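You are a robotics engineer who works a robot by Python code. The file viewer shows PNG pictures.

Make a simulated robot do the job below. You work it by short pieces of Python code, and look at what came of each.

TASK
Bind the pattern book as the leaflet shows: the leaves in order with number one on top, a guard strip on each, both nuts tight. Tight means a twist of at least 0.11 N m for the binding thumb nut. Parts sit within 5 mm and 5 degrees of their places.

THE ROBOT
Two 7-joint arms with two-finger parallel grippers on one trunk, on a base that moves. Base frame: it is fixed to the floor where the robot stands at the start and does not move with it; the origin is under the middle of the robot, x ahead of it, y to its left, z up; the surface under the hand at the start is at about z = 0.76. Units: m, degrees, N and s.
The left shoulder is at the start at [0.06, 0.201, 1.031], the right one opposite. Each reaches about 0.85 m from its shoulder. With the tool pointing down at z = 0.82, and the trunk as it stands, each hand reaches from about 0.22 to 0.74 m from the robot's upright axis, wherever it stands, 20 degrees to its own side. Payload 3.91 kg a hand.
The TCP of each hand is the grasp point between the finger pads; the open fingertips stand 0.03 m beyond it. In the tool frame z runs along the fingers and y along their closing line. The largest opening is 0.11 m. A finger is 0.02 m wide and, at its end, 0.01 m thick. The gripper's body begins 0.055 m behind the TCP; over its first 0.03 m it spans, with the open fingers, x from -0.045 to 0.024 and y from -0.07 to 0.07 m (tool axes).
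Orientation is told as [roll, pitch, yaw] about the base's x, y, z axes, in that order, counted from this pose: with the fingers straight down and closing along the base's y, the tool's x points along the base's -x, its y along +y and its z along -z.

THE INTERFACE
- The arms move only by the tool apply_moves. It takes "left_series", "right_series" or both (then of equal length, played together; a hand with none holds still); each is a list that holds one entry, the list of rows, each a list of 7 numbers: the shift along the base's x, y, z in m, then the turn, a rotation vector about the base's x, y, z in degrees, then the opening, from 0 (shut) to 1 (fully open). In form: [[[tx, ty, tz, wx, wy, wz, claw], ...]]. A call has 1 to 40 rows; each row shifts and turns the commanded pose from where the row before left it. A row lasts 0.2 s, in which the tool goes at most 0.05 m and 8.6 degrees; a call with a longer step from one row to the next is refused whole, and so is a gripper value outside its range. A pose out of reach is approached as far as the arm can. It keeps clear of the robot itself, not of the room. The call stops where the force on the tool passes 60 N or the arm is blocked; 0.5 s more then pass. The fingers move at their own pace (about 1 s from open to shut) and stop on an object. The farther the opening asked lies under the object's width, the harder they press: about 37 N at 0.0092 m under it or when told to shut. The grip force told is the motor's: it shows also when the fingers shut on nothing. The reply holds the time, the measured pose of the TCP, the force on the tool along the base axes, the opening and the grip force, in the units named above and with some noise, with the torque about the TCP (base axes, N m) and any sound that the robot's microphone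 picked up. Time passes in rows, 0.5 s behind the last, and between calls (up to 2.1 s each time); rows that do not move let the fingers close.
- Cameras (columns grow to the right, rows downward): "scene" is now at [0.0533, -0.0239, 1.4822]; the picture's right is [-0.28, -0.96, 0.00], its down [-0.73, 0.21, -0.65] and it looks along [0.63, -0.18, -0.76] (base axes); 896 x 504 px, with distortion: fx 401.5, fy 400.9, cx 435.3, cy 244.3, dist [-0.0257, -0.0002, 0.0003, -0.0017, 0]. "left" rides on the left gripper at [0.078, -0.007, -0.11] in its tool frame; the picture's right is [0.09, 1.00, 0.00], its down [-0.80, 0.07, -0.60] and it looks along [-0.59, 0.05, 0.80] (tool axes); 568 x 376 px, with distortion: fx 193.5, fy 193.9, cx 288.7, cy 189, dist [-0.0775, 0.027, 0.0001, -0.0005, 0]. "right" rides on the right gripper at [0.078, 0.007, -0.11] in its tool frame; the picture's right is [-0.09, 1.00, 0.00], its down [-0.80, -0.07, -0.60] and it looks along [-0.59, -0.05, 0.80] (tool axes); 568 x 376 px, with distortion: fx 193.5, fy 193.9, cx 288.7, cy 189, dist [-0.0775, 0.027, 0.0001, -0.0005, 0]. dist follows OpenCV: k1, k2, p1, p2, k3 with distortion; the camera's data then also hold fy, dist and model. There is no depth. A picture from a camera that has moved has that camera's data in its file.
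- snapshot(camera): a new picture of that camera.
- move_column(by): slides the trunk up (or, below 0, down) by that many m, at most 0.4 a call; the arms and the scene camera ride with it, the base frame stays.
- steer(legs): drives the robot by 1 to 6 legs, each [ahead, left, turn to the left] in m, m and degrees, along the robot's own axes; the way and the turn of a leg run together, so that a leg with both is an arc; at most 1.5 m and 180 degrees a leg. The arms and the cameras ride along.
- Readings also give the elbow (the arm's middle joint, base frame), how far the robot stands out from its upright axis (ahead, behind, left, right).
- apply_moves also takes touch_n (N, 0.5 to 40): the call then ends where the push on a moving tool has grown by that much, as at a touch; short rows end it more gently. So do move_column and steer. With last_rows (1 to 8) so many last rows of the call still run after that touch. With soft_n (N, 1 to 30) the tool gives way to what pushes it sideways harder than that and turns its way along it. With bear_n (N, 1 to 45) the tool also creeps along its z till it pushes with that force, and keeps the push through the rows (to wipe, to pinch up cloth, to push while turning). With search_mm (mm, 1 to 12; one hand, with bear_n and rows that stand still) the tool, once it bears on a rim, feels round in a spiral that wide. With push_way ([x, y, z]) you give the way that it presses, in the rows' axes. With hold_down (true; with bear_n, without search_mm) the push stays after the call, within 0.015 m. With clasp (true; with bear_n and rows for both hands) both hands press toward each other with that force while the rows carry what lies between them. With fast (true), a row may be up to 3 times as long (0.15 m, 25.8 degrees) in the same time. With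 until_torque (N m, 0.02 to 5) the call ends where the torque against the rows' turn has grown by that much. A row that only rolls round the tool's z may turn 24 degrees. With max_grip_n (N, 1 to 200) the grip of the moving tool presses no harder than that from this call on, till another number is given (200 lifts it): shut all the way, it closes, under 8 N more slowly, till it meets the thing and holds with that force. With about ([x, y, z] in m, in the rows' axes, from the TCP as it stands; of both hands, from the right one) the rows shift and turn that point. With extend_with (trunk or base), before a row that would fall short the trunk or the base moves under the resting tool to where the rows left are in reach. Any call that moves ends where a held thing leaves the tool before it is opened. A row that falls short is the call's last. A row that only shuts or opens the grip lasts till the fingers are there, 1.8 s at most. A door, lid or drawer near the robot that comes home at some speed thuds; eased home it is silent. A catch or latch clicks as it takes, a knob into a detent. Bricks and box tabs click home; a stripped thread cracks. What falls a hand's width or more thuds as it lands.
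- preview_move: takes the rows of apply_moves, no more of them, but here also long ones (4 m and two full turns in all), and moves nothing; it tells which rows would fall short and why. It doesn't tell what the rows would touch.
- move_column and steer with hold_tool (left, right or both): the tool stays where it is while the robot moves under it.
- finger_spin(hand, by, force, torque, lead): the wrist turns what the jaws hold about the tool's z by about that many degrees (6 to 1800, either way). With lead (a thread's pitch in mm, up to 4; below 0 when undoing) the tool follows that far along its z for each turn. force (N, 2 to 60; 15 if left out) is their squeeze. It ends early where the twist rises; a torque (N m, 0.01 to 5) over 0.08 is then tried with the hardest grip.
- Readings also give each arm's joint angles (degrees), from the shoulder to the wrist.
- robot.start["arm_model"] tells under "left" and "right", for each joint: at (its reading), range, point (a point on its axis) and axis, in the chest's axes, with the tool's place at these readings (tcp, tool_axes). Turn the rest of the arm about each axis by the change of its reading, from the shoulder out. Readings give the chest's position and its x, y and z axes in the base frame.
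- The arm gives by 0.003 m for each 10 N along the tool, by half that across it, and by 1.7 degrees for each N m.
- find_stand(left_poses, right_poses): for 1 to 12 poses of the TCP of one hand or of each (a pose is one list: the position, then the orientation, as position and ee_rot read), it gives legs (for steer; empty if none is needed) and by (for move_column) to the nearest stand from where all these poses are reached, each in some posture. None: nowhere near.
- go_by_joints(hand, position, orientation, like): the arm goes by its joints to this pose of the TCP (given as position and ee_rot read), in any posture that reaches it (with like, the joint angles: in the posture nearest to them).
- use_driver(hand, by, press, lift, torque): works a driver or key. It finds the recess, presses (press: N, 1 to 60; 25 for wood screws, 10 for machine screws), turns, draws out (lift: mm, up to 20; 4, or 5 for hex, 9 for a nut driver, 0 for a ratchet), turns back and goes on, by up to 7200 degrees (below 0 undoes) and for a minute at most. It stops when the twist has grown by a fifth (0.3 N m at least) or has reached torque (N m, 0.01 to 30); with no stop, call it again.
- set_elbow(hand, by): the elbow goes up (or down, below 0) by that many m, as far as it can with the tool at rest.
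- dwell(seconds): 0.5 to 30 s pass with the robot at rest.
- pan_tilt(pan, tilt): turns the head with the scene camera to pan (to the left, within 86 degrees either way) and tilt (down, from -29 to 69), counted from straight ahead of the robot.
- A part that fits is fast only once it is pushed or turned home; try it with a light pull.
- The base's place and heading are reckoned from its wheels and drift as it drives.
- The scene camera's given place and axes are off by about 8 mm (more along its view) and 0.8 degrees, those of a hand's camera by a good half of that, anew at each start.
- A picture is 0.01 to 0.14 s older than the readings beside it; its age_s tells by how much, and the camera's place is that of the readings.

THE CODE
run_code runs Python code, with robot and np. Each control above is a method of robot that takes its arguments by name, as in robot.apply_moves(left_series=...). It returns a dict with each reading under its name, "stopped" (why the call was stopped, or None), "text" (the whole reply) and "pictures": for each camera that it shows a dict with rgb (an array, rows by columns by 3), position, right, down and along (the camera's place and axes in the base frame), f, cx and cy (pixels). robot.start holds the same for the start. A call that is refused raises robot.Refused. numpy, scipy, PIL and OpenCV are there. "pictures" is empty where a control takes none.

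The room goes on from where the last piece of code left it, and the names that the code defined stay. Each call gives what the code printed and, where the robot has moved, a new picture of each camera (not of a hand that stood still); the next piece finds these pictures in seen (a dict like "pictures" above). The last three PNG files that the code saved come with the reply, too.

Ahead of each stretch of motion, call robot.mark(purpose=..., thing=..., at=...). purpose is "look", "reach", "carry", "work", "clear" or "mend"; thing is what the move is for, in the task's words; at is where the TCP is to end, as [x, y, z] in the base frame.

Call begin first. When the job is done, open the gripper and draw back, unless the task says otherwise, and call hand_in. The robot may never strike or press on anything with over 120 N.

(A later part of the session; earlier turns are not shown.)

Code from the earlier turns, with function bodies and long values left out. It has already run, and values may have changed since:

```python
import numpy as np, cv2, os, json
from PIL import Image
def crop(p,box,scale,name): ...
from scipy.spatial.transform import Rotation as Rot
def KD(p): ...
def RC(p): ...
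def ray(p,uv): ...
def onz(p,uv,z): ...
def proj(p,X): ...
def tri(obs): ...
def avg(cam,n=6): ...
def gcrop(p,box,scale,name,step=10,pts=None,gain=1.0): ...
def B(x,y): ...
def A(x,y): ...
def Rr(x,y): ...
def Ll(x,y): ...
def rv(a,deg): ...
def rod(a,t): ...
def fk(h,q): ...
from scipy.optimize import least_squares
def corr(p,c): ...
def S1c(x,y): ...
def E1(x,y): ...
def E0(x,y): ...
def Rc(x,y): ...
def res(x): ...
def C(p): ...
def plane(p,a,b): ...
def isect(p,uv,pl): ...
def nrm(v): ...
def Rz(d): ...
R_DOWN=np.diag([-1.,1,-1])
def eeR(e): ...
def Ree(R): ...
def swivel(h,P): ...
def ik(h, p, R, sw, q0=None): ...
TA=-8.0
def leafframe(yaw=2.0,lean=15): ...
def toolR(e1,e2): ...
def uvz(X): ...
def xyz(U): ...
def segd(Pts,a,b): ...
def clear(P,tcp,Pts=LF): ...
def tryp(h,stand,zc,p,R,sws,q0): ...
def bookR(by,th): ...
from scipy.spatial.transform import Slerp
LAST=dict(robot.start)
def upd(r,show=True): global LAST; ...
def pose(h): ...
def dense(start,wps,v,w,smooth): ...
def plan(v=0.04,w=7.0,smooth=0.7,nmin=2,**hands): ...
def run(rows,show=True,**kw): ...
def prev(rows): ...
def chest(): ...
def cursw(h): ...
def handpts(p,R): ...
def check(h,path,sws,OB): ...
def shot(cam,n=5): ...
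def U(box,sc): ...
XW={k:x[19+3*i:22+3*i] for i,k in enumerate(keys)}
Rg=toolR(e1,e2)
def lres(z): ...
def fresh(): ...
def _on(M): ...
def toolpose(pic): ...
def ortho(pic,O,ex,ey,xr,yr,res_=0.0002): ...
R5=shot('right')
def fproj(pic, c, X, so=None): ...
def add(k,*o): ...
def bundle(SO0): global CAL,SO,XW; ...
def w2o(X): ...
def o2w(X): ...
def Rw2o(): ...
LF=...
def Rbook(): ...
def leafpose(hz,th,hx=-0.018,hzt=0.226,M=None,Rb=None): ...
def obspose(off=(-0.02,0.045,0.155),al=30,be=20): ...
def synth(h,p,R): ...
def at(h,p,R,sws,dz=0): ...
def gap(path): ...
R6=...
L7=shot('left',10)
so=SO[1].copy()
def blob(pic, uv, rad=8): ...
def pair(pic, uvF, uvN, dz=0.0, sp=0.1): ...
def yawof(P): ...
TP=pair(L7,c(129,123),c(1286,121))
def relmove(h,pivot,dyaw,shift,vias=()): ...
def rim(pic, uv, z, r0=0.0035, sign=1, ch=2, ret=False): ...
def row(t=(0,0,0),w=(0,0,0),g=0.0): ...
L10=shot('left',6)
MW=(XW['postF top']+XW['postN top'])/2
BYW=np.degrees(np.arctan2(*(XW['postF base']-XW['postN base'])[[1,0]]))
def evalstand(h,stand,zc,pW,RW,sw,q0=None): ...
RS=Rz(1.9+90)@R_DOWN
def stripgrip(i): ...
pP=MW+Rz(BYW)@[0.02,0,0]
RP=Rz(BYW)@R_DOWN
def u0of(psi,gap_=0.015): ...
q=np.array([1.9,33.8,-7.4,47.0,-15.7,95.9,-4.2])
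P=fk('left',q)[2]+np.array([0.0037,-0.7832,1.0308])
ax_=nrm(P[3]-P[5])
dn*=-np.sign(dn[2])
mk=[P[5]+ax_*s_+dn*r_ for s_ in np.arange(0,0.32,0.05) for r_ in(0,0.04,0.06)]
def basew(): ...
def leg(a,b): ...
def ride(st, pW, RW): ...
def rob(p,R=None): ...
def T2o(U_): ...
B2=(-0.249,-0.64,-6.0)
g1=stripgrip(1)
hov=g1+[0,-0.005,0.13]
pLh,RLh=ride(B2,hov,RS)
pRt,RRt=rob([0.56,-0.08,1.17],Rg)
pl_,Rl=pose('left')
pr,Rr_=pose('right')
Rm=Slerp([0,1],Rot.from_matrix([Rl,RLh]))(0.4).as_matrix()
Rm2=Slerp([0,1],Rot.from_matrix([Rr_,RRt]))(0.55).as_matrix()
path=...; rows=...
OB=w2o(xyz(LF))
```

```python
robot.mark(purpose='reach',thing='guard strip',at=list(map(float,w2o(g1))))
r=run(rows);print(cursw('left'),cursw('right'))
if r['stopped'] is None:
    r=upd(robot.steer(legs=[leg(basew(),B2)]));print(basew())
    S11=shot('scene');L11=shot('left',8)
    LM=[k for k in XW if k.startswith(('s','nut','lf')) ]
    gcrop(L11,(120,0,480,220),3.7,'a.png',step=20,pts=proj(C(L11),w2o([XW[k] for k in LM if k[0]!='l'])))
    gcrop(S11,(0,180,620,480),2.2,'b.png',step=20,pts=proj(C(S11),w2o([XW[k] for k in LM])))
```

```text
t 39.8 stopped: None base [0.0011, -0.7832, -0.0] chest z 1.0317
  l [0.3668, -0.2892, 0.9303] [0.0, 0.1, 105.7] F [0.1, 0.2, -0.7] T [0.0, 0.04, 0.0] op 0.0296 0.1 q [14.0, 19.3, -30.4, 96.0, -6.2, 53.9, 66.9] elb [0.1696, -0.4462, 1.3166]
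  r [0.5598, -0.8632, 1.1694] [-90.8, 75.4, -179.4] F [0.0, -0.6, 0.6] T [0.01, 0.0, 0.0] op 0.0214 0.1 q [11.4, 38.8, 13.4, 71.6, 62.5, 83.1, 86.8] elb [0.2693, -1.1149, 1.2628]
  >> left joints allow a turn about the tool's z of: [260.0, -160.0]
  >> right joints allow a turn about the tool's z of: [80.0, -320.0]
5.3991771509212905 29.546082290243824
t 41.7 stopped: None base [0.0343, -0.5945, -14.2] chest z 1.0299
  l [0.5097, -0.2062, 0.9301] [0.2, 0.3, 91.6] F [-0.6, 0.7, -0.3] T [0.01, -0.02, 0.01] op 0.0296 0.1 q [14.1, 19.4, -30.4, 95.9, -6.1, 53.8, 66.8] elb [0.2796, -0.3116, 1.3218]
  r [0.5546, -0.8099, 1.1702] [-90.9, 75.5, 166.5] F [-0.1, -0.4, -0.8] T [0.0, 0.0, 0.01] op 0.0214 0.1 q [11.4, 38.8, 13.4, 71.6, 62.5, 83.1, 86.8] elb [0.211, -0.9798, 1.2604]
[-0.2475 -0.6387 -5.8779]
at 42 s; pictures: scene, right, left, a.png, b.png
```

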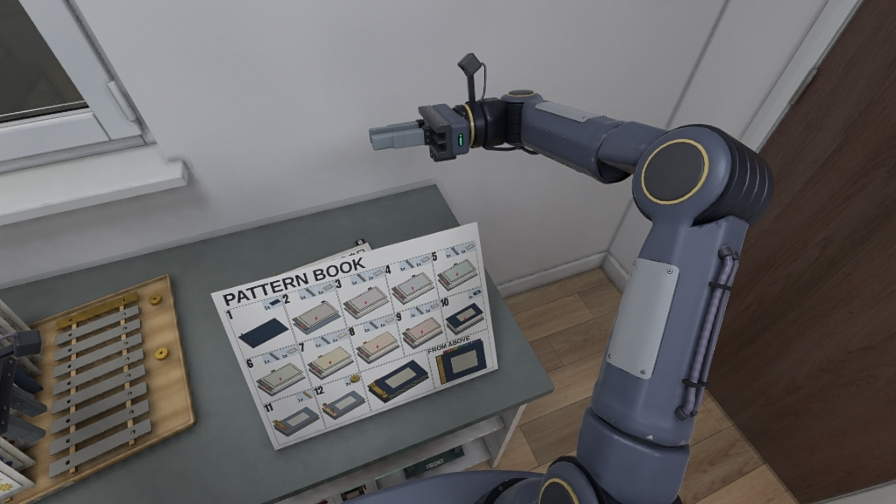

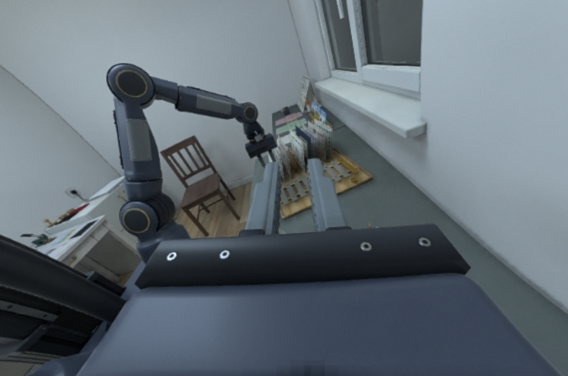

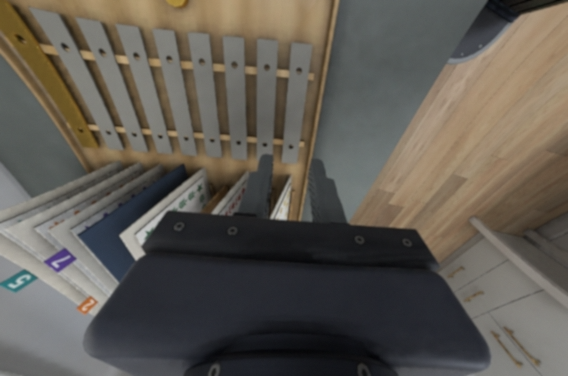

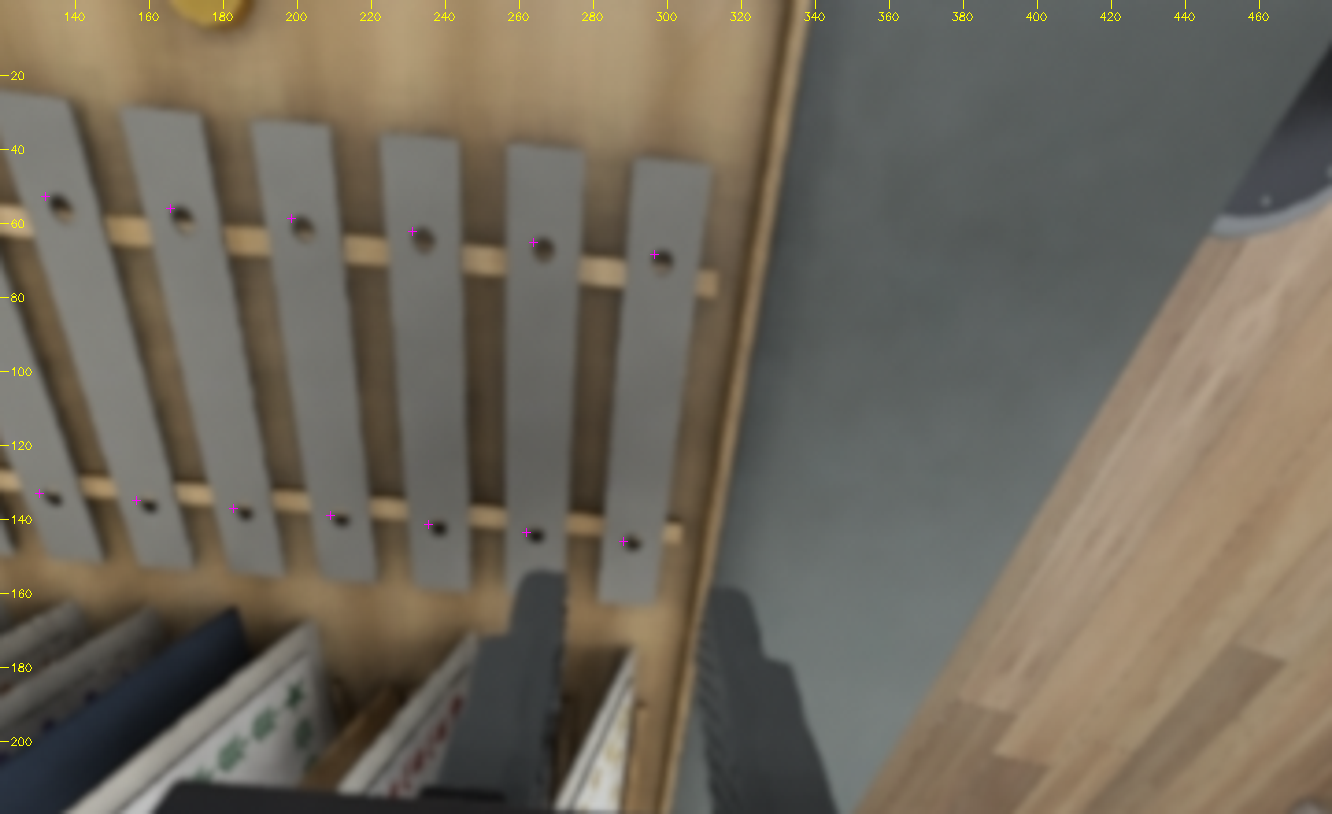

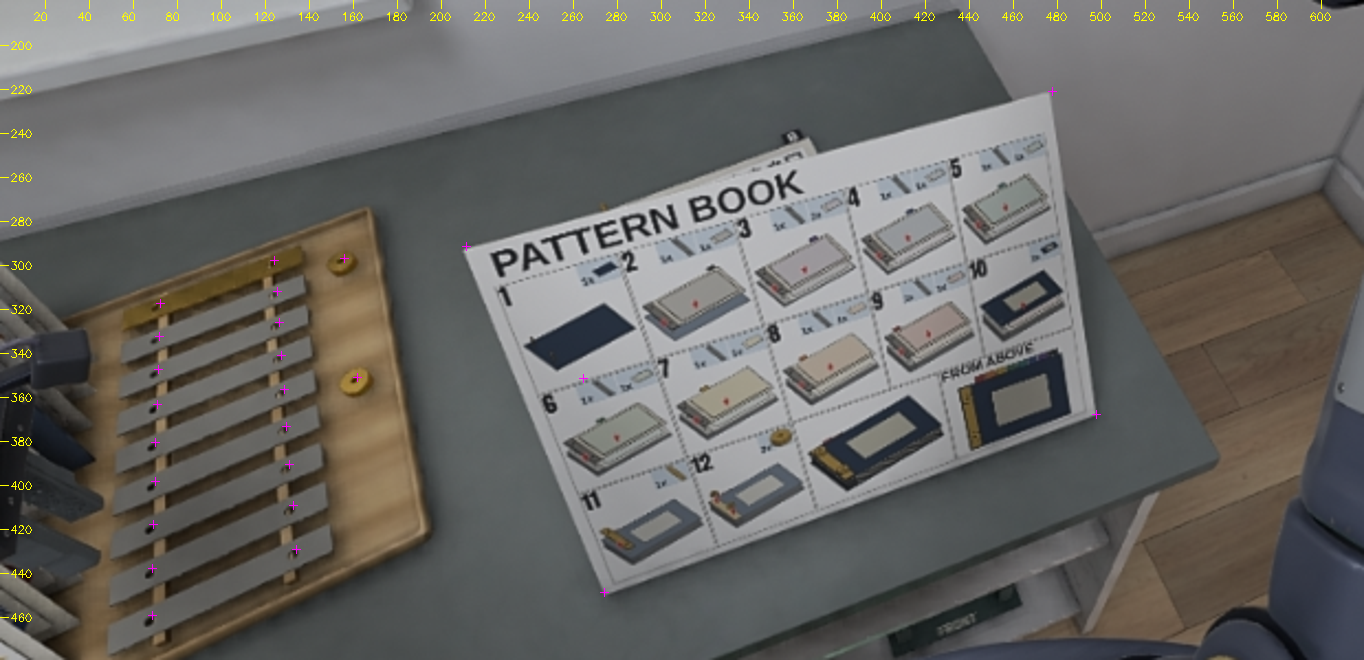

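```python
def orthoview(pic,O,Rb,xr,yr,name,res_=0.00015,gain=1.3,pts_=()):
    # picture rows: along Rb x (far = up); columns: -Rb y (right); ticks in mm
    im=ortho(C(pic),O,-Rb[:,1],-Rb[:,0],(-yr[1],-yr[0]),(-xr[1],-xr[0]),res_);im=np.ascontiguousarray(np.clip(im*gain,0,255).astype(np.uint8))
    for y_ in np.arange(np.ceil(yr[0]*100),yr[1]*100)/100:
        X=int((yr[1]-y_)/res_);cv2.line(im,(X,0),(X,8),(255,255,0),1);cv2.putText(im,'%d'%round(y_*1e3),(X-10,20),0,.36,(255,255,0),1)
    for x_ in np.arange(np.ceil(xr[0]*100),xr[1]*100)/100:
        Y=int((xr[1]-x_)/res_);cv2.line(im,(0,Y),(8,Y),(255,255,0),1);cv2.putText(im,'%d'%round(x_*1e3),(10,Y+4),0,.36,(255,255,0),1)
    for P in pts_:
        l=(np.array(P)-O)@Rb;cv2.drawMarker(im,(int((yr[1]-l[1])/res_),int((xr[1]-l[0])/res_)),(255,0,255),cv2.MARKER_CROSS,9,1)
    if name: Image.fromarray(im).save(name)
    return im
a=U((120,0),3.7)
obsL=[a(632,543),a(535,535),a(438,528),a(341,520),a(245,513),a(149,506),a(54,498)];obsR=[a(661,260),a(543,250),a(422,239),a(302,229),a(181,218),a(60,206)]
for i in range(6):print(pair(L11,obsL[i],obsR[i]).round(4).tolist())
O=w2o((XW['s1 hL']+XW['s1 hR'])/2);O[2]=0.776
im=orthoview(L11,O,Rw2o()@Rz(1.9),(-.04,.1),(-.09,.09),'a.png')
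```

```text
[[0.5052, -0.1713, 0.7759], [0.5085, -0.2712, 0.7759]]
[[0.5442, -0.1693, 0.7746], [0.5471, -0.2693, 0.7746]]
[[0.5828, -0.1682, 0.7756], [0.5861, -0.2681, 0.7756]]
[[0.6217, -0.1669, 0.7751], [0.6251, -0.2668, 0.7751]]
[[0.6599, -0.1661, 0.7761], [0.6635, -0.266, 0.7761]]
[[0.6981, -0.1653, 0.777], [0.7012, -0.2653, 0.777]]
at 42 s; pictures: a.png
```

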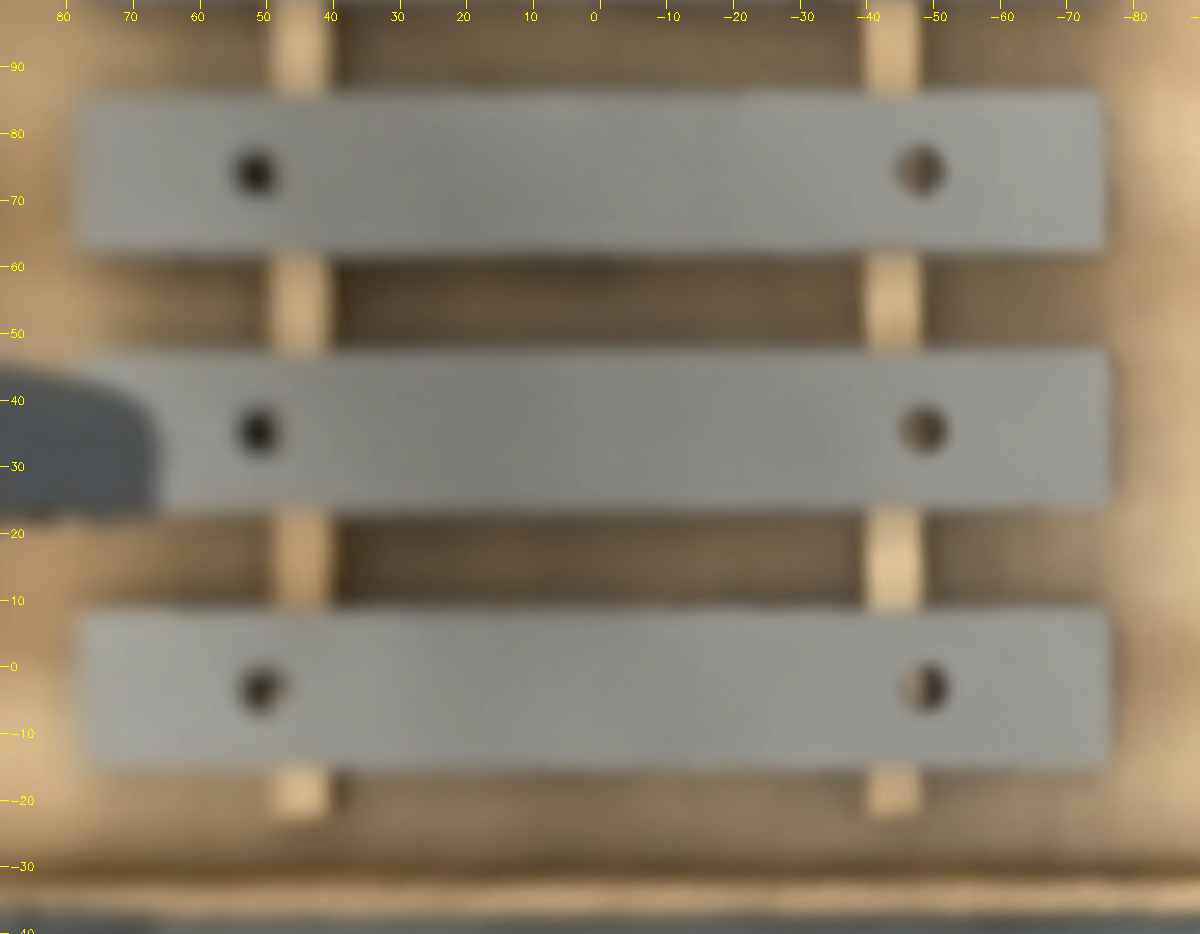

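```python
def relocal(W,O_,keep=0.0):
    global so
    W=np.array(W);O_=np.array(O_)
    f=lambda s_:np.r_[((W@rod([0,0,1.],s_[2]).T+[s_[0],s_[1],0])-O_)[:,:2].ravel()*1e3,(s_[2]-so[2])*keep]
    s_=least_squares(f,so,x_scale=.001);old=basew();so=s_.x;print('base',basew().round(4),'moved by',(basew()-old).round(4),'rms',np.sqrt(np.mean(s_.fun**2)).round(2))
PP=np.concatenate([pair(L11,obsL[i],obsR[i]) for i in range(4)])
relocal([XW[f's{i+1} h{s_}'] for i in range(4) for s_ in'LR'],PP)
for i in range(4):
    for j,s_ in enumerate('LR'):XW[f's{i+1} h{s_}']=o2w(PP[2*i+j])
def gripfrom(P,z=0.7995):
    ax=nrm((P[0]-P[1])*[1,1,0]);g=P.mean(0)+0.02*ax;g[2]=z
    return g,Rz(np.degrees(np.arctan2(ax[1],ax[0])))@R_DOWN
g,Rs=gripfrom(PP[:2]);print(g,Ree(Rs))
rows,path=plan(v=0.035,left=[(g+[0,0,0.021],Rs,0.247)])
robot.mark(purpose='reach',thing='guard strip',at=list(map(float,g)))
r=run(rows)
L12=shot('left',8)
p,R=toolpose(L12);O=p.copy();O[2]=0.7757
orthoview(L12,O,R@Rz(90)@np.diag([1,-1,-1]),(-.045,.06),(-.11,.065),'a.png')
gcrop(L12,(220,30,370,215),5,'b.png',gain=1.4)
print(R@Rz(90)@np.diag([1,-1,-1]))
```

```text
base [-0.2486 -0.6348 -6.4521] moved by [-0.0011  0.004  -0.5742] rms 0.46
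[ 0.5062 -0.2012  0.7995] [ 0.      0.     91.9002]
t 43.3 stopped: None base [0.0342, -0.5946, -14.2] chest z 1.0299
  l [0.5069, -0.2015, 0.8202] [0.2, -0.2, 91.5] F [0.4, 0.0, 0.4] T [0.05, 0.02, -0.02] op 0.0275 0.1 q [22.6, 32.4, -27.5, 99.2, -0.1, 37.0, 61.3] elb [0.3441, -0.2965, 1.2747]
  r [0.5543, -0.8103, 1.1703] [-90.8, 75.4, 166.4] F [-0.1, -0.6, -0.3] T [0.02, -0.03, -0.03] op 0.0214 0.1 q [11.5, 38.7, 13.4, 71.7, 62.5, 83.1, 86.8] elb [0.211, -0.9798, 1.2604]
  >> left joints allow a turn about the tool's z of: [270.0, -160.0]
[[-0.9997  0.0261  0.0035]
 [-0.0261 -0.9997 -0.0034]
 [ 0.0034 -0.0035  1.    ]]
at 43 s; pictures: scene, left, a.png, b.png
```

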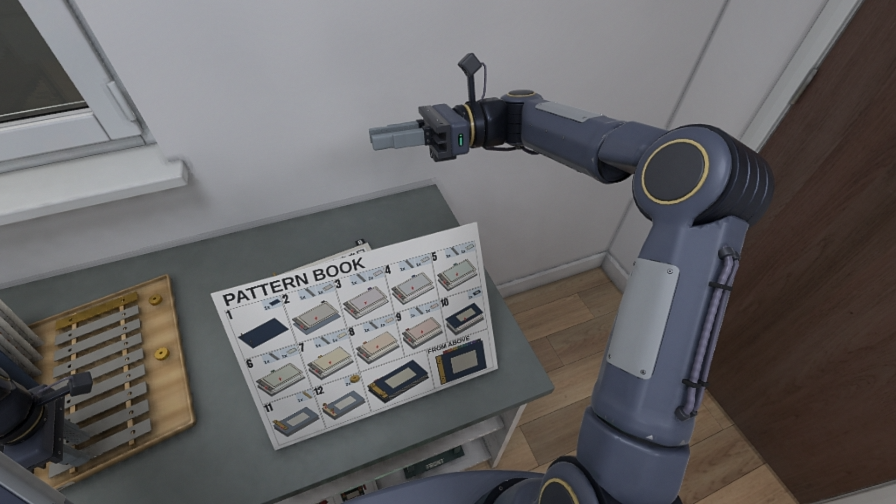

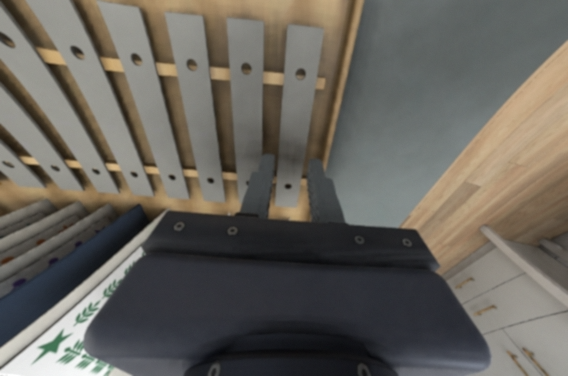

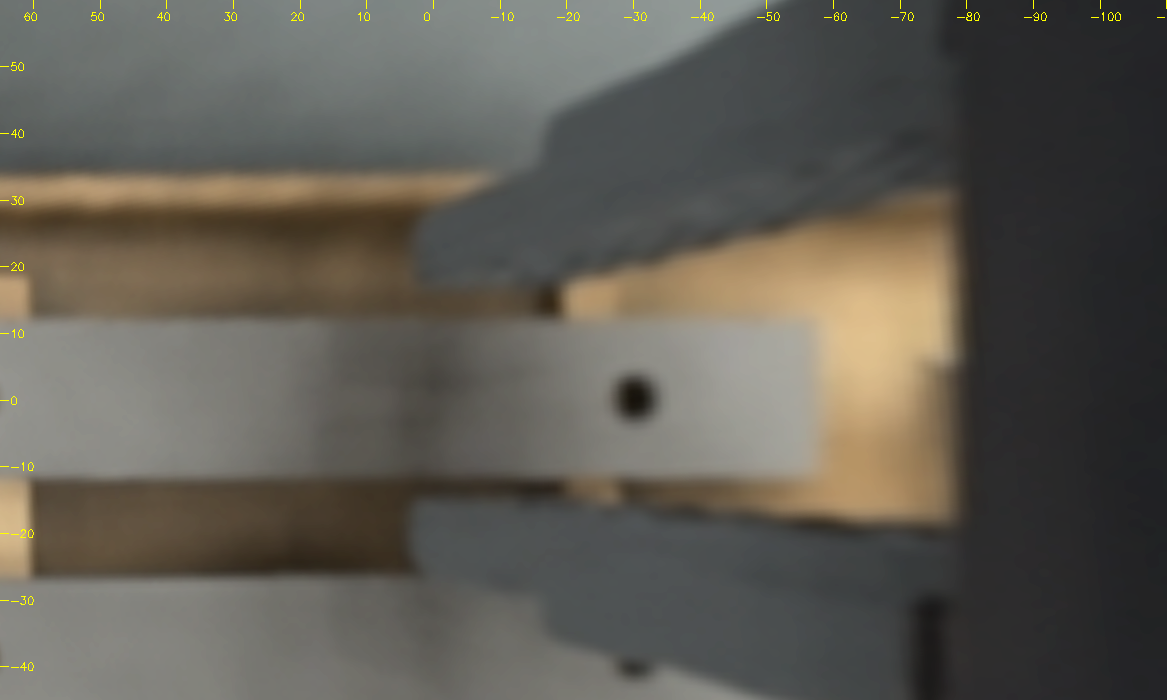

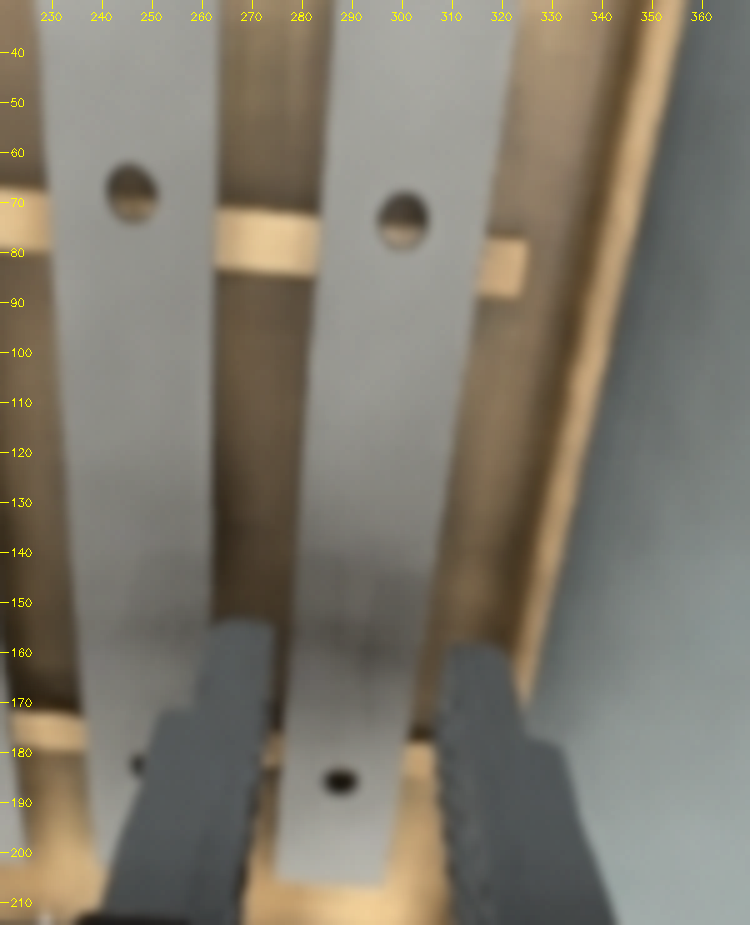

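```python
dz=0.7995-p[2]
rows={'left':[row([0,0,dz*.4],g=.247),row([0,0,dz*.4],g=.247),row([0,0,dz*.2],g=.247),row(g=.247),row(g=0.0)]}
r=run(rows,max_grip_n=20)
robot.mark(purpose='carry',thing='guard strip',at=list(map(float,g+[0,0,0.04])))
r=run({'left':[row([0,0,0.008]),row([0,0,0.016]),row([0,0,0.016])]})
L13=shot('left',8)
gcrop(L13,(220,10,370,225),4.5,'b.png',gain=1.4)
```

```text
t 45.4 stopped: None base [0.0342, -0.5946, -14.2] chest z 1.0299
  l [0.5062, -0.1998, 0.7992] [0.1, -0.1, 91.8] F [-0.5, -0.2, 0.1] T [0.03, 0.02, 0.03] op 0.0233 17.5 q [24.3, 35.1, -26.5, 98.8, 1.2, 34.6, 60.6] elb [0.3525, -0.2937, 1.2643]
  r [0.5545, -0.8103, 1.1702] [-90.8, 75.4, 166.4] F [0.2, -0.7, 0.2] T [0.0, -0.01, 0.01] op 0.0214 0.0 q [11.4, 38.7, 13.4, 71.7, 62.5, 83.1, 86.8] elb [0.211, -0.9798, 1.2604]
  >> left joints allow a turn about the tool's z of: [280.0, -160.0]
t 46.6 stopped: None base [0.0342, -0.5946, -14.2] chest z 1.0299
  l [0.5047, -0.2018, 0.8399] [0.1, -0.1, 91.8] F [0.2, -0.4, 0.0] T [0.01, -0.02, 0.04] op 0.0233 17.5 q [20.8, 29.8, -28.6, 99.3, -0.7, 39.7, 62.1] elb [0.3299, -0.3013, 1.2842]
  r [0.5545, -0.8103, 1.1701] [-90.8, 75.4, 166.4] F [0.1, -0.6, 1.1] T [0.01, 0.0, 0.02] op 0.0214 0.1 q [11.4, 38.8, 13.4, 71.6, 62.5, 83.1, 86.8] elb [0.211, -0.9798, 1.2604]
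  >> left joints allow a turn about the tool's z of: [270.0, -160.0]
at 47 s; pictures: scene, left, b.png
```

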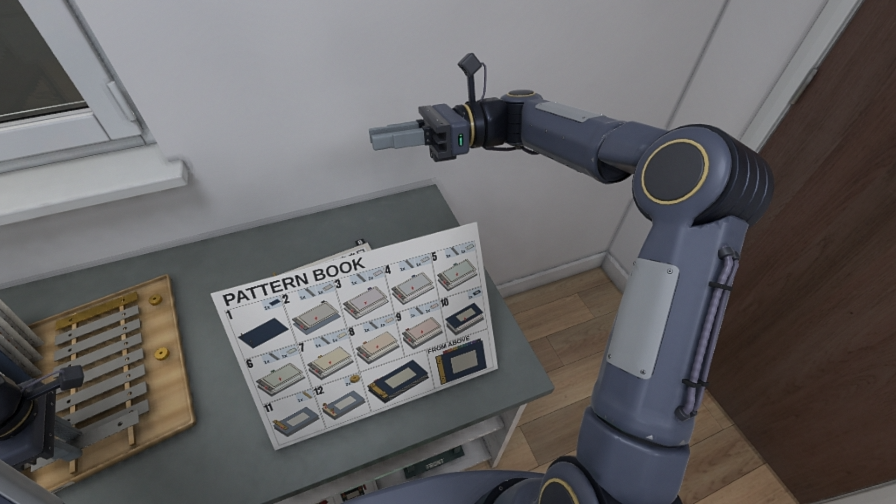

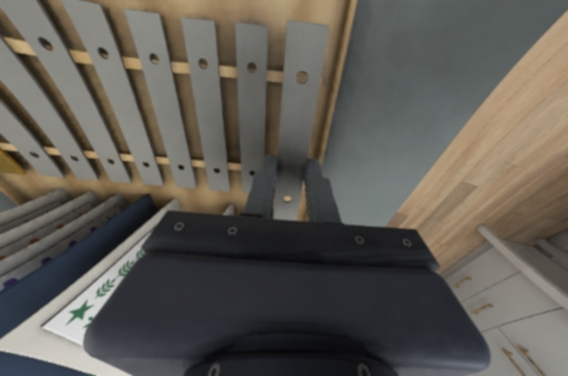

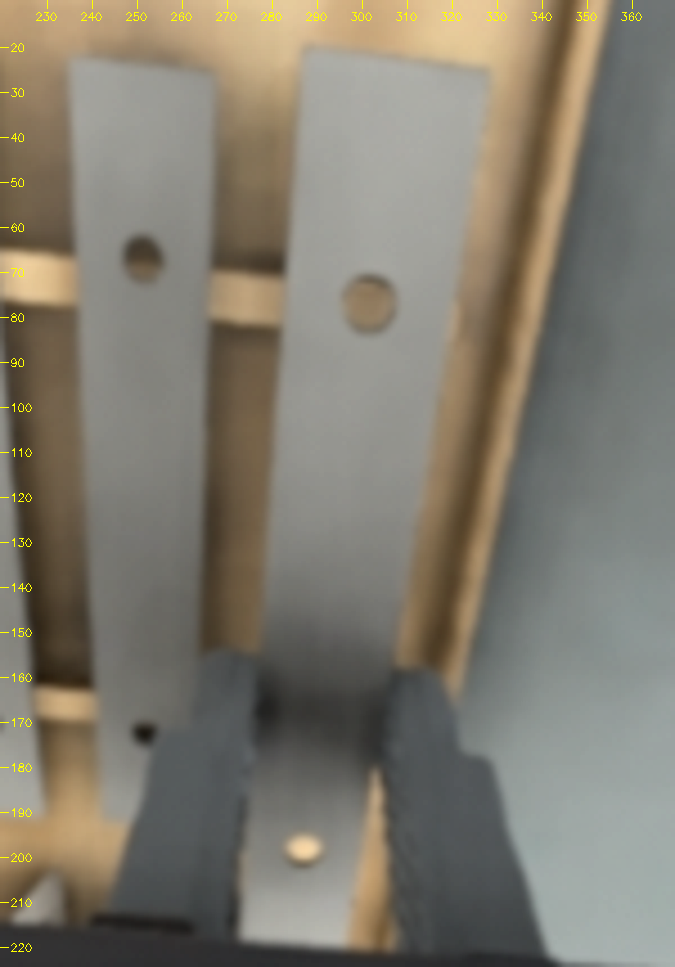

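```python
b=U((220,10),4.5)
SH=pair(L13,b(303,849),b(369,304));p,R=toolpose(L13);SHT=(SH-p)@R;print(SHT)
def strippose(TPo,hz,SHT,side=0.0):
    # tool pose that puts the held strip's holes over the tips TPo (far, near), top face hz above them
    ax=nrm((TPo[0]-TPo[1])*[1,1,0]);d_=SHT[0]-SHT[1];yt=np.degrees(np.arctan2(d_[1],-d_[0]))
    R=Rz(np.degrees(np.arctan2(ax[1],ax[0]))-yt)@R_DOWN
    return TPo.mean(0)+[0,0,hz]+side*np.cross([0,0,1],ax)-R@SHT.mean(0),R
TPo=w2o([XW['postF top'],XW['postN top']]);TPo[:,2]=0.808
pA,RA=strippose(TPo,0.008,SHT,0.06);print(pA,Ree(RA))
pl_,Rl=pose('left');Rm=Slerp([0,1],Rot.from_matrix([Rl,RA]))(0.55).as_matrix()
rows,path=plan(left=[(T2o([0.33,-0.30,0.87]),Rm,0.0),(pA,RA,0.0)])
OB=w2o(xyz(LF));check('left',path,(0,10,20),OB);prev(rows)
pF,RF=strippose(TPo,-0.038,SHT);at('left',pF,RF,(-10,0,10,20))
```

```text
[[-0.0309 -0.0003  0.0257]
 [ 0.0691  0.0001  0.0256]]
[ 0.6849 -0.5125  0.8416] [ 0.      0.     -0.5341]
  left sw 0 clear [0.156 0.136 0.054 0.088 0.073] err 0.0 qmin [ -9.  30. -30.  63.  -0.  40.  10.] qmax [ 20.  59. -24.  99.  -0.  59.  62.]
  left sw 10 clear [0.158 0.138 0.055 0.088 0.073] err 0.0 qmin [ -3.  28. -13.  63. -15.  41.  16.] qmax [ 34.  57. -10.  99. -12.  59.  74.]
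  left sw 20 clear [0.16  0.14  0.057 0.088 0.073] err 0.0 qmin [  3.  28.  -0.  63. -30.  44.  22.] qmax [ 50.  57.  11.  99. -23.  61.  85.]
preview: every row is in reach
  left -10 [-16.  69. -32.  59.  12.  57.  10.] err 0.0 clear [0.116 0.096 0.022 0.102] 0.112 low 0.766
  left 0 [-11.  67. -22.  59.  -0.  56.  16.] err 0.0 clear [0.116 0.096 0.024 0.102] 0.112 low 0.766
  left 10 [ -6.  66. -11.  59. -12.  57.  22.] err 0.0 clear [0.113 0.093 0.024 0.102] 0.112 low 0.766
  left 20 [ -1.  65.  -0.  59. -24.  58.  28.] err 0.0 clear [0.109 0.089 0.022 0.102] 0.112 low 0.766
at 47 s; pictures: scene
```

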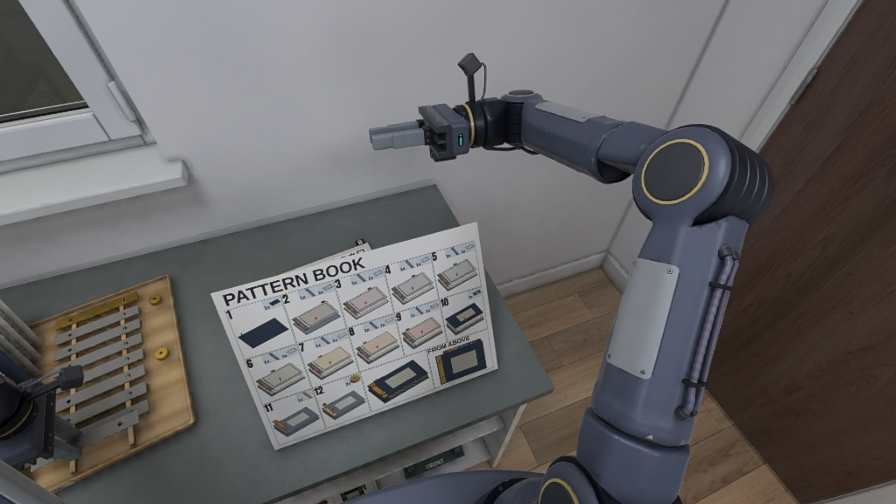

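```python
robot.mark(purpose='carry',thing='guard strip',at=list(map(float,pF)))
r=run(rows);print(cursw('left'))
L14=shot('left',8)
gcrop(L14,(180,20,340,225),5,'a.png',pts=proj(C(L14),np.r_[TPo,TPo-[0,0,0.043]]))
```

```text
t 50.2 stopped: None base [0.0342, -0.5946, -14.2] chest z 1.031
  l [0.6851, -0.5145, 0.8419] [-0.2, 0.0, -0.6] F [0.3, -0.5, 0.1] T [-0.01, 0.0, 0.0] op 0.0233 17.5 q [0.1, 56.6, -6.0, 63.7, -17.2, 59.6, 19.0] elb [0.4289, -0.4219, 1.204]
  r [0.5548, -0.8109, 1.1696] [-90.9, 75.4, 166.3] F [0.0, 0.5, 0.1] T [-0.01, 0.01, 0.0] op 0.0214 0.0 q [11.5, 38.6, 13.4, 71.8, 62.6, 83.1, 86.7] elb [0.2106, -0.9815, 1.2629]
  >> left joints allow a turn about the tool's z of: [210.0, -180.0]
15.028332291981178
at 50 s; pictures: scene, left, a.png
```

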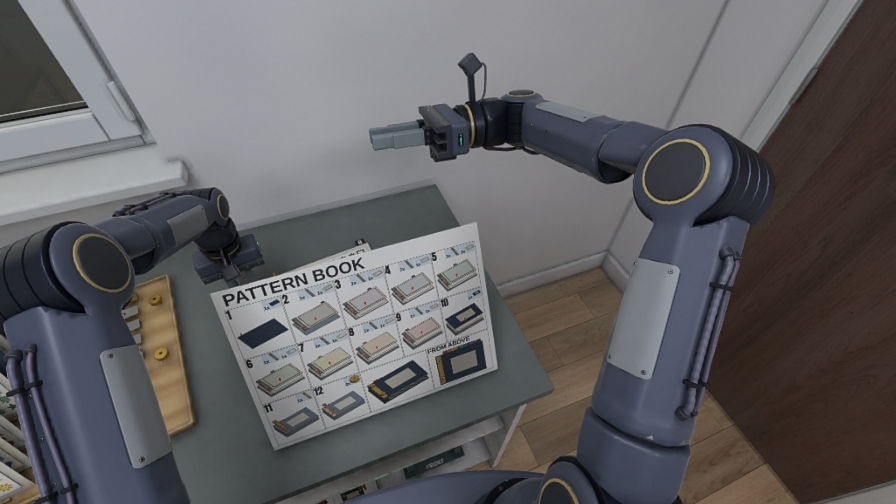

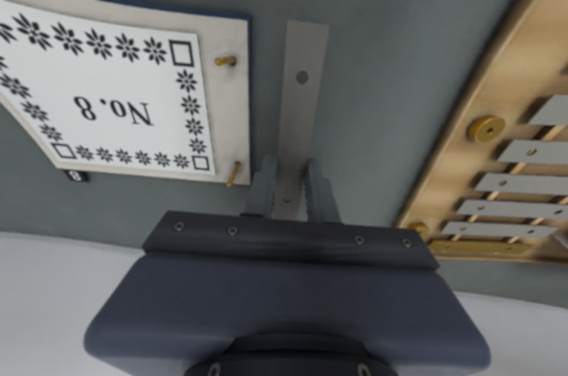

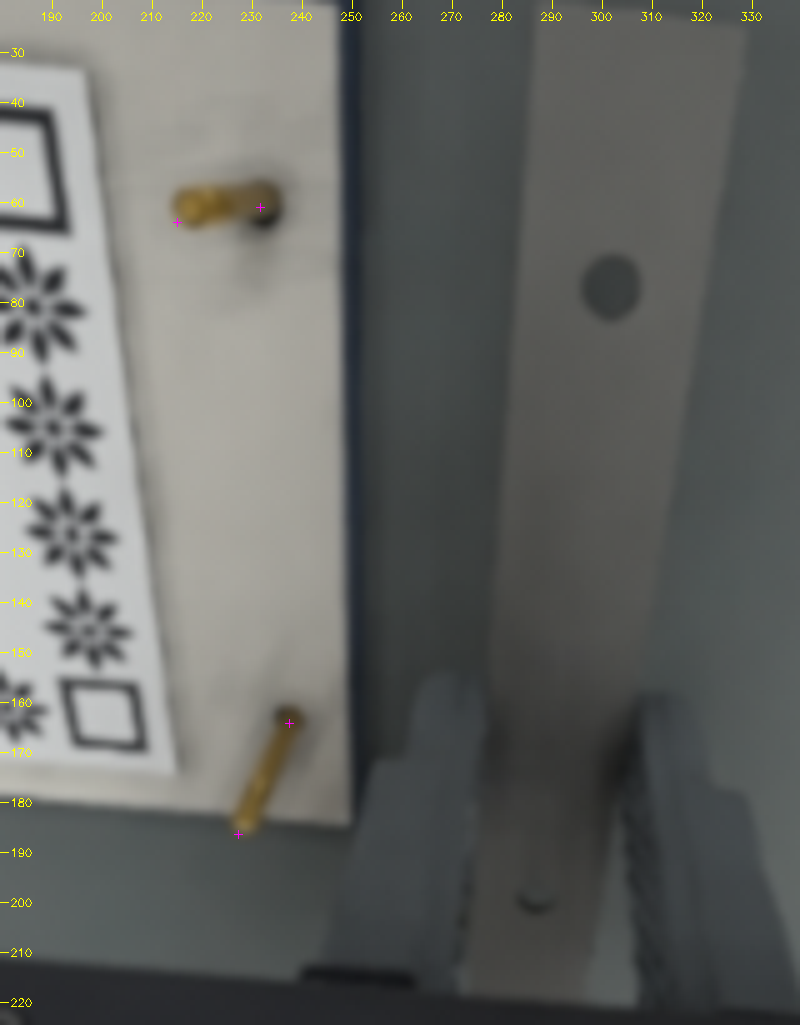

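```python
def fitpost(pic,T,L=0.016,rt=0.0017,rb=0.0025,tl=0.004,dbg=False):
    # T: guess of the tip (odometry frame); returns tip pixel. Fits a tapered vertical rod to the brass colour.
    c_=C(pic);im=pic['rgb'].astype(float);ch=(im[...,0]-im[...,2]);o=c_['position'];T=np.array(T,float)
    for it,mar in enumerate((9,5,4)):
        e_=proj(c_,[T,T-[0,0,L*.7]]);lo=np.floor(e_.min(0)-mar-3).astype(int);hi=np.ceil(e_.max(0)+mar+4).astype(int)
        yy,xx=np.mgrid[lo[1]:hi[1],lo[0]:hi[0]];ss=3
        y2,x2=np.meshgrid(lo[1]-.5+(np.arange((hi[1]-lo[1])*ss)+.5)/ss,lo[0]-.5+(np.arange((hi[0]-lo[0])*ss)+.5)/ss,indexing='ij')
        d_=ray(c_,np.c_[x2.ravel(),y2.ravel()]);zs=np.linspace(0,0.04,41);rr=np.interp(zs,[0,tl],[rt,rb])
        Pz=o[None,None,:2]+d_[None,:,:2]*((T[2]-zs[:,None]-o[2])/d_[None,:,2])[...,None]
        q=np.c_[xx.ravel(),yy.ravel()].astype(float);t_=np.clip((q-e_[0])@(e_[1]-e_[0])/max(((e_[1]-e_[0])**2).sum(),1e-6),0,1);W=(np.linalg.norm(q-e_[0]-t_[:,None]*(e_[1]-e_[0]),axis=1)<mar+3)
        y=ch[yy,xx].ravel()
        def model(k):
            sd=(rr[:,None]-np.linalg.norm(Pz-(T[:2]+k[:2]*1e-3),axis=2)).max(0);m=1/(1+np.exp(np.clip(-sd/0.00012,-40,40)))
            return cv2.GaussianBlur(m.reshape(x2.shape),(0,0),1.25*ss,borderType=cv2.BORDER_REPLICATE)[1::3,1::3].ravel()
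        def f(k):
            A_=np.c_[model(k),np.ones(len(y)),xx.ravel()-e_[0,0],yy.ravel()-e_[0,1]][W];co=np.linalg.lstsq(A_,y[W],rcond=None)[0]
            if co[0]<0: return y[W]-y[W].mean()
            return A_@co-y[W]
        k0=np.zeros(2)
        if it==0: k0=min(([a_,b_] for a_ in np.arange(-6,6.1,2) for b_ in np.arange(-6,6.1,2)),key=lambda k:(f(np.array(k))**2).sum())
        s_=least_squares(f,np.array(k0,float)+.01,diff_step=None,x_scale=1.);T[:2]+=s_.x*1e-3
    return proj(c_,T)
def tips(pic,guess):
    uv=[fitpost(pic,g_) for g_ in guess];return pair(pic,*uv),np.array(uv)
a=U((180,20),5)
T1,uv=tips(L14,TPo);print(T1,uv,yawof(T1));T2=pair(L14,a(244,821),a(190,207));print(T2,yawof(T2))
print(pair(L14,a(289,720),a(262,202)))
print(tips(L7,TP),TP);print(tips(L10,TP))
gcrop(L14,(205,48,245,75),14,'a.png',pts=uv);gcrop(L14,(212,155,252,195),14,'b.png',pts=uv)
```

```text
[[ 0.7132 -0.5721  0.8087]
 [ 0.6132 -0.5702  0.8087]] [[227.7901 185.2867]
 [216.856   61.411 ]] -1.0859668045066153
[[ 0.713  -0.5722  0.8064]
 [ 0.6131 -0.5705  0.8064]] -0.979990225533377
[[ 0.7141 -0.573   0.7653]
 [ 0.6141 -0.5715  0.7653]]
(array([[ 0.7147, -0.5762,  0.809 ],
       [ 0.6148, -0.5742,  0.809 ]]), array([[272.8241, 110.1257],
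       [395.0826, 109.8013]])) [[ 0.7147 -0.5761  0.8083]
 [ 0.6147 -0.5741  0.8083]]
(array([[ 0.7147, -0.5767,  0.8075],
       [ 0.6148, -0.5751,  0.8075]]), array([[273.3777, 110.1982],
       [394.6435, 109.3892]]))
at 50 s; pictures: a.png, b.png
```

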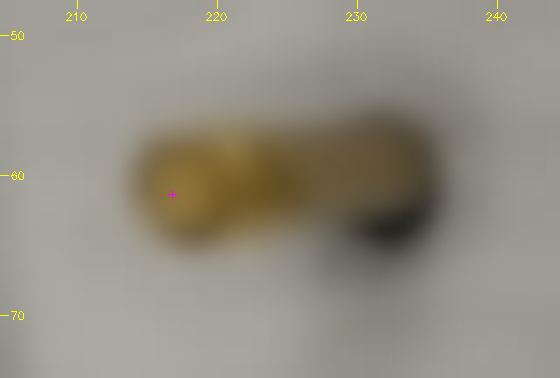

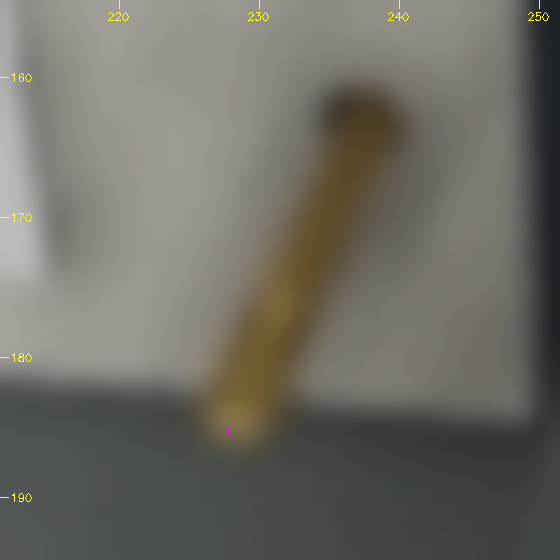

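```python
def pose(h):
    pic=robot.snapshot(camera=h)['pictures'][h];pic['cam']=h;return toolpose(pic)
T1[:,2]=0.808;T1=np.array([onz(C(L14),u_,0.808) for u_ in uv])
relocal([XW['postF top'],XW['postN top']],T1,keep=300)
p,R=pose('left');print(p,LAST['left_position'])
pA,RA=strippose(T1,0.005,SHT)
rows,path=plan(v=0.02,smooth=.3,left=[(pA+(p-pA)*[.25,.25,1],RA,0.0),(pA,RA,0.0)])
r=run(rows)
L15=shot('left',8);p,R=toolpose(L15);print((p+SHT@R.T-T1)*1e3)
gcrop(L15,(280,57,322,97),14,'a.png',step=5,pts=proj(C(L15),T1),gain=1.6);gcrop(L15,(268,178,308,218),14,'b.png',step=5,pts=proj(C(L15),T1),gain=1.6)
```

```text
base [-0.247  -0.6359 -6.435 ] moved by [ 0.0017 -0.001   0.0171] rms 0.18
[ 0.6864 -0.515   0.842 ] [0.6851, -0.5145, 0.8419]
t 52.0 stopped: None base [0.0342, -0.5946, -14.2] chest z 1.031
  l [0.6837, -0.5687, 0.8364] [0.3, -0.1, -0.5] F [0.6, 0.2, 0.0] T [-0.02, 0.0, 0.04] op 0.0233 17.8 q [-5.1, 60.7, -6.3, 60.3, -17.0, 60.8, 24.2] elb [0.4316, -0.4549, 1.1962]
  r [0.5548, -0.8111, 1.1696] [-90.9, 75.4, 166.3] F [0.2, 0.3, 0.1] T [0.01, -0.02, 0.01] op 0.0214 0.1 q [11.5, 38.6, 13.4, 71.8, 62.6, 83.1, 86.7] elb [0.2106, -0.9815, 1.2629]
  >> left joints allow a turn about the tool's z of: [210.0, -170.0]
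[[0.5871 2.034  3.4195]
 [1.0795 1.4035 3.4703]]
at 52 s; pictures: scene, left, a.png, b.png
```

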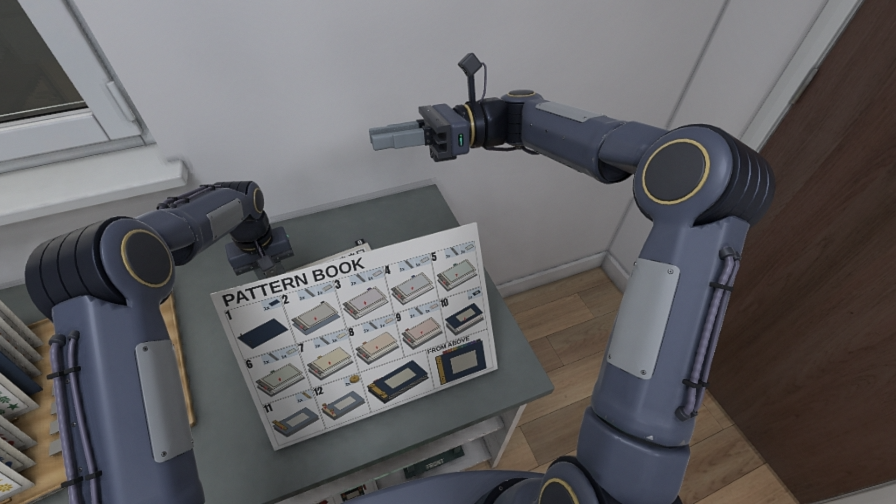

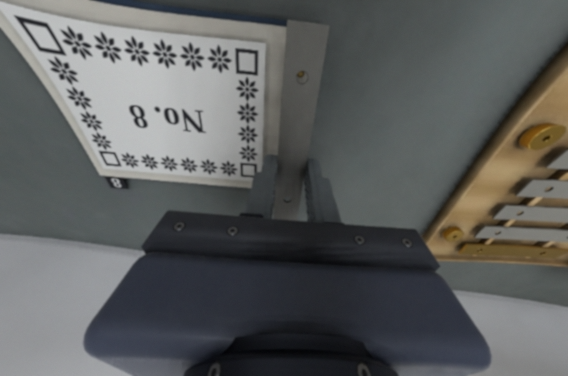

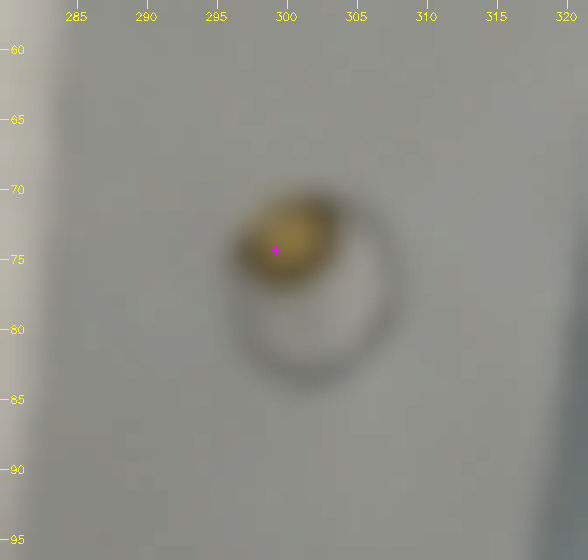

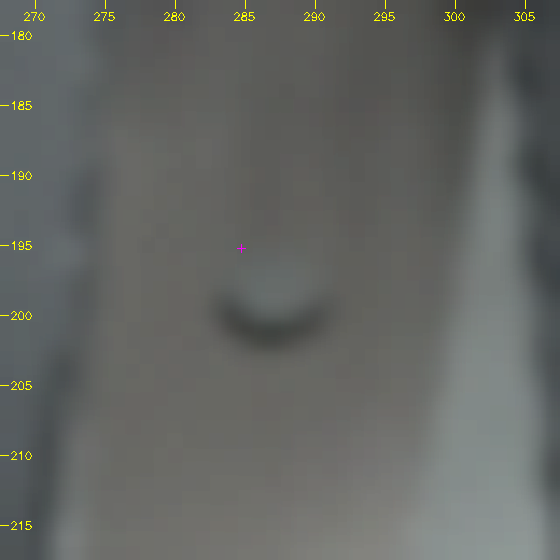

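```python
tn=onz(C(L15),(299.8,73.2),0.808);T2=T1+(tn-T1[1])*[1,1,0];Hh=p+SHT@R.T;print((T2-Hh)*1e3,yawof(T2)-yawof(Hh))
sh=(T2-Hh).mean(0);dy=yawof(T2)-yawof(Hh);piv=Hh.mean(0);dp=piv+Rz(dy)@(p-piv)-p+sh
r=run({'left':[row([dp[0],dp[1],0],[0,0,dy]),row([0,0,-0.001]),row([0,0,-0.002]),row([0,0,-0.002])]})
L16=shot('left',8);p,R=toolpose(L16);print((p+SHT@R.T-T2)*1e3)
gcrop(L16,(280,57,322,97),14,'a.png',step=5,pts=proj(C(L16),T2),gain=1.6);gcrop(L16,(268,178,308,218),14,'b.png',step=5,pts=proj(C(L16),T2),gain=1.6)
```

```text
[[-1.2946 -1.7754 -3.4195]
 [-1.7871 -1.1449 -3.4703]] -0.355849065249498
t 53.3 stopped: None base [0.0342, -0.5946, -14.2] chest z 1.031
  l [0.6811, -0.5699, 0.833] [0.2, 0.0, -1.1] F [0.0, 0.0, -0.1] T [0.03, 0.02, -0.02] op 0.0233 18.1 q [-5.1, 60.7, -6.2, 61.0, -17.1, 60.2, 24.0] elb [0.433, -0.4534, 1.1931]
  r [0.5549, -0.8111, 1.1695] [-91.2, 75.4, 166.3] F [-0.3, -1.0, 0.5] T [-0.04, -0.02, 0.0] op 0.0214 0.0 q [11.5, 38.6, 13.4, 71.8, 62.6, 83.1, 86.7] elb [0.2106, -0.9815, 1.2629]
  >> left joints allow a turn about the tool's z of: [210.0, -180.0]
[[-0.4583  1.2644 -0.0936]
 [ 0.0515  1.586   0.2613]]
at 53 s; pictures: scene, left, a.png, b.png
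```

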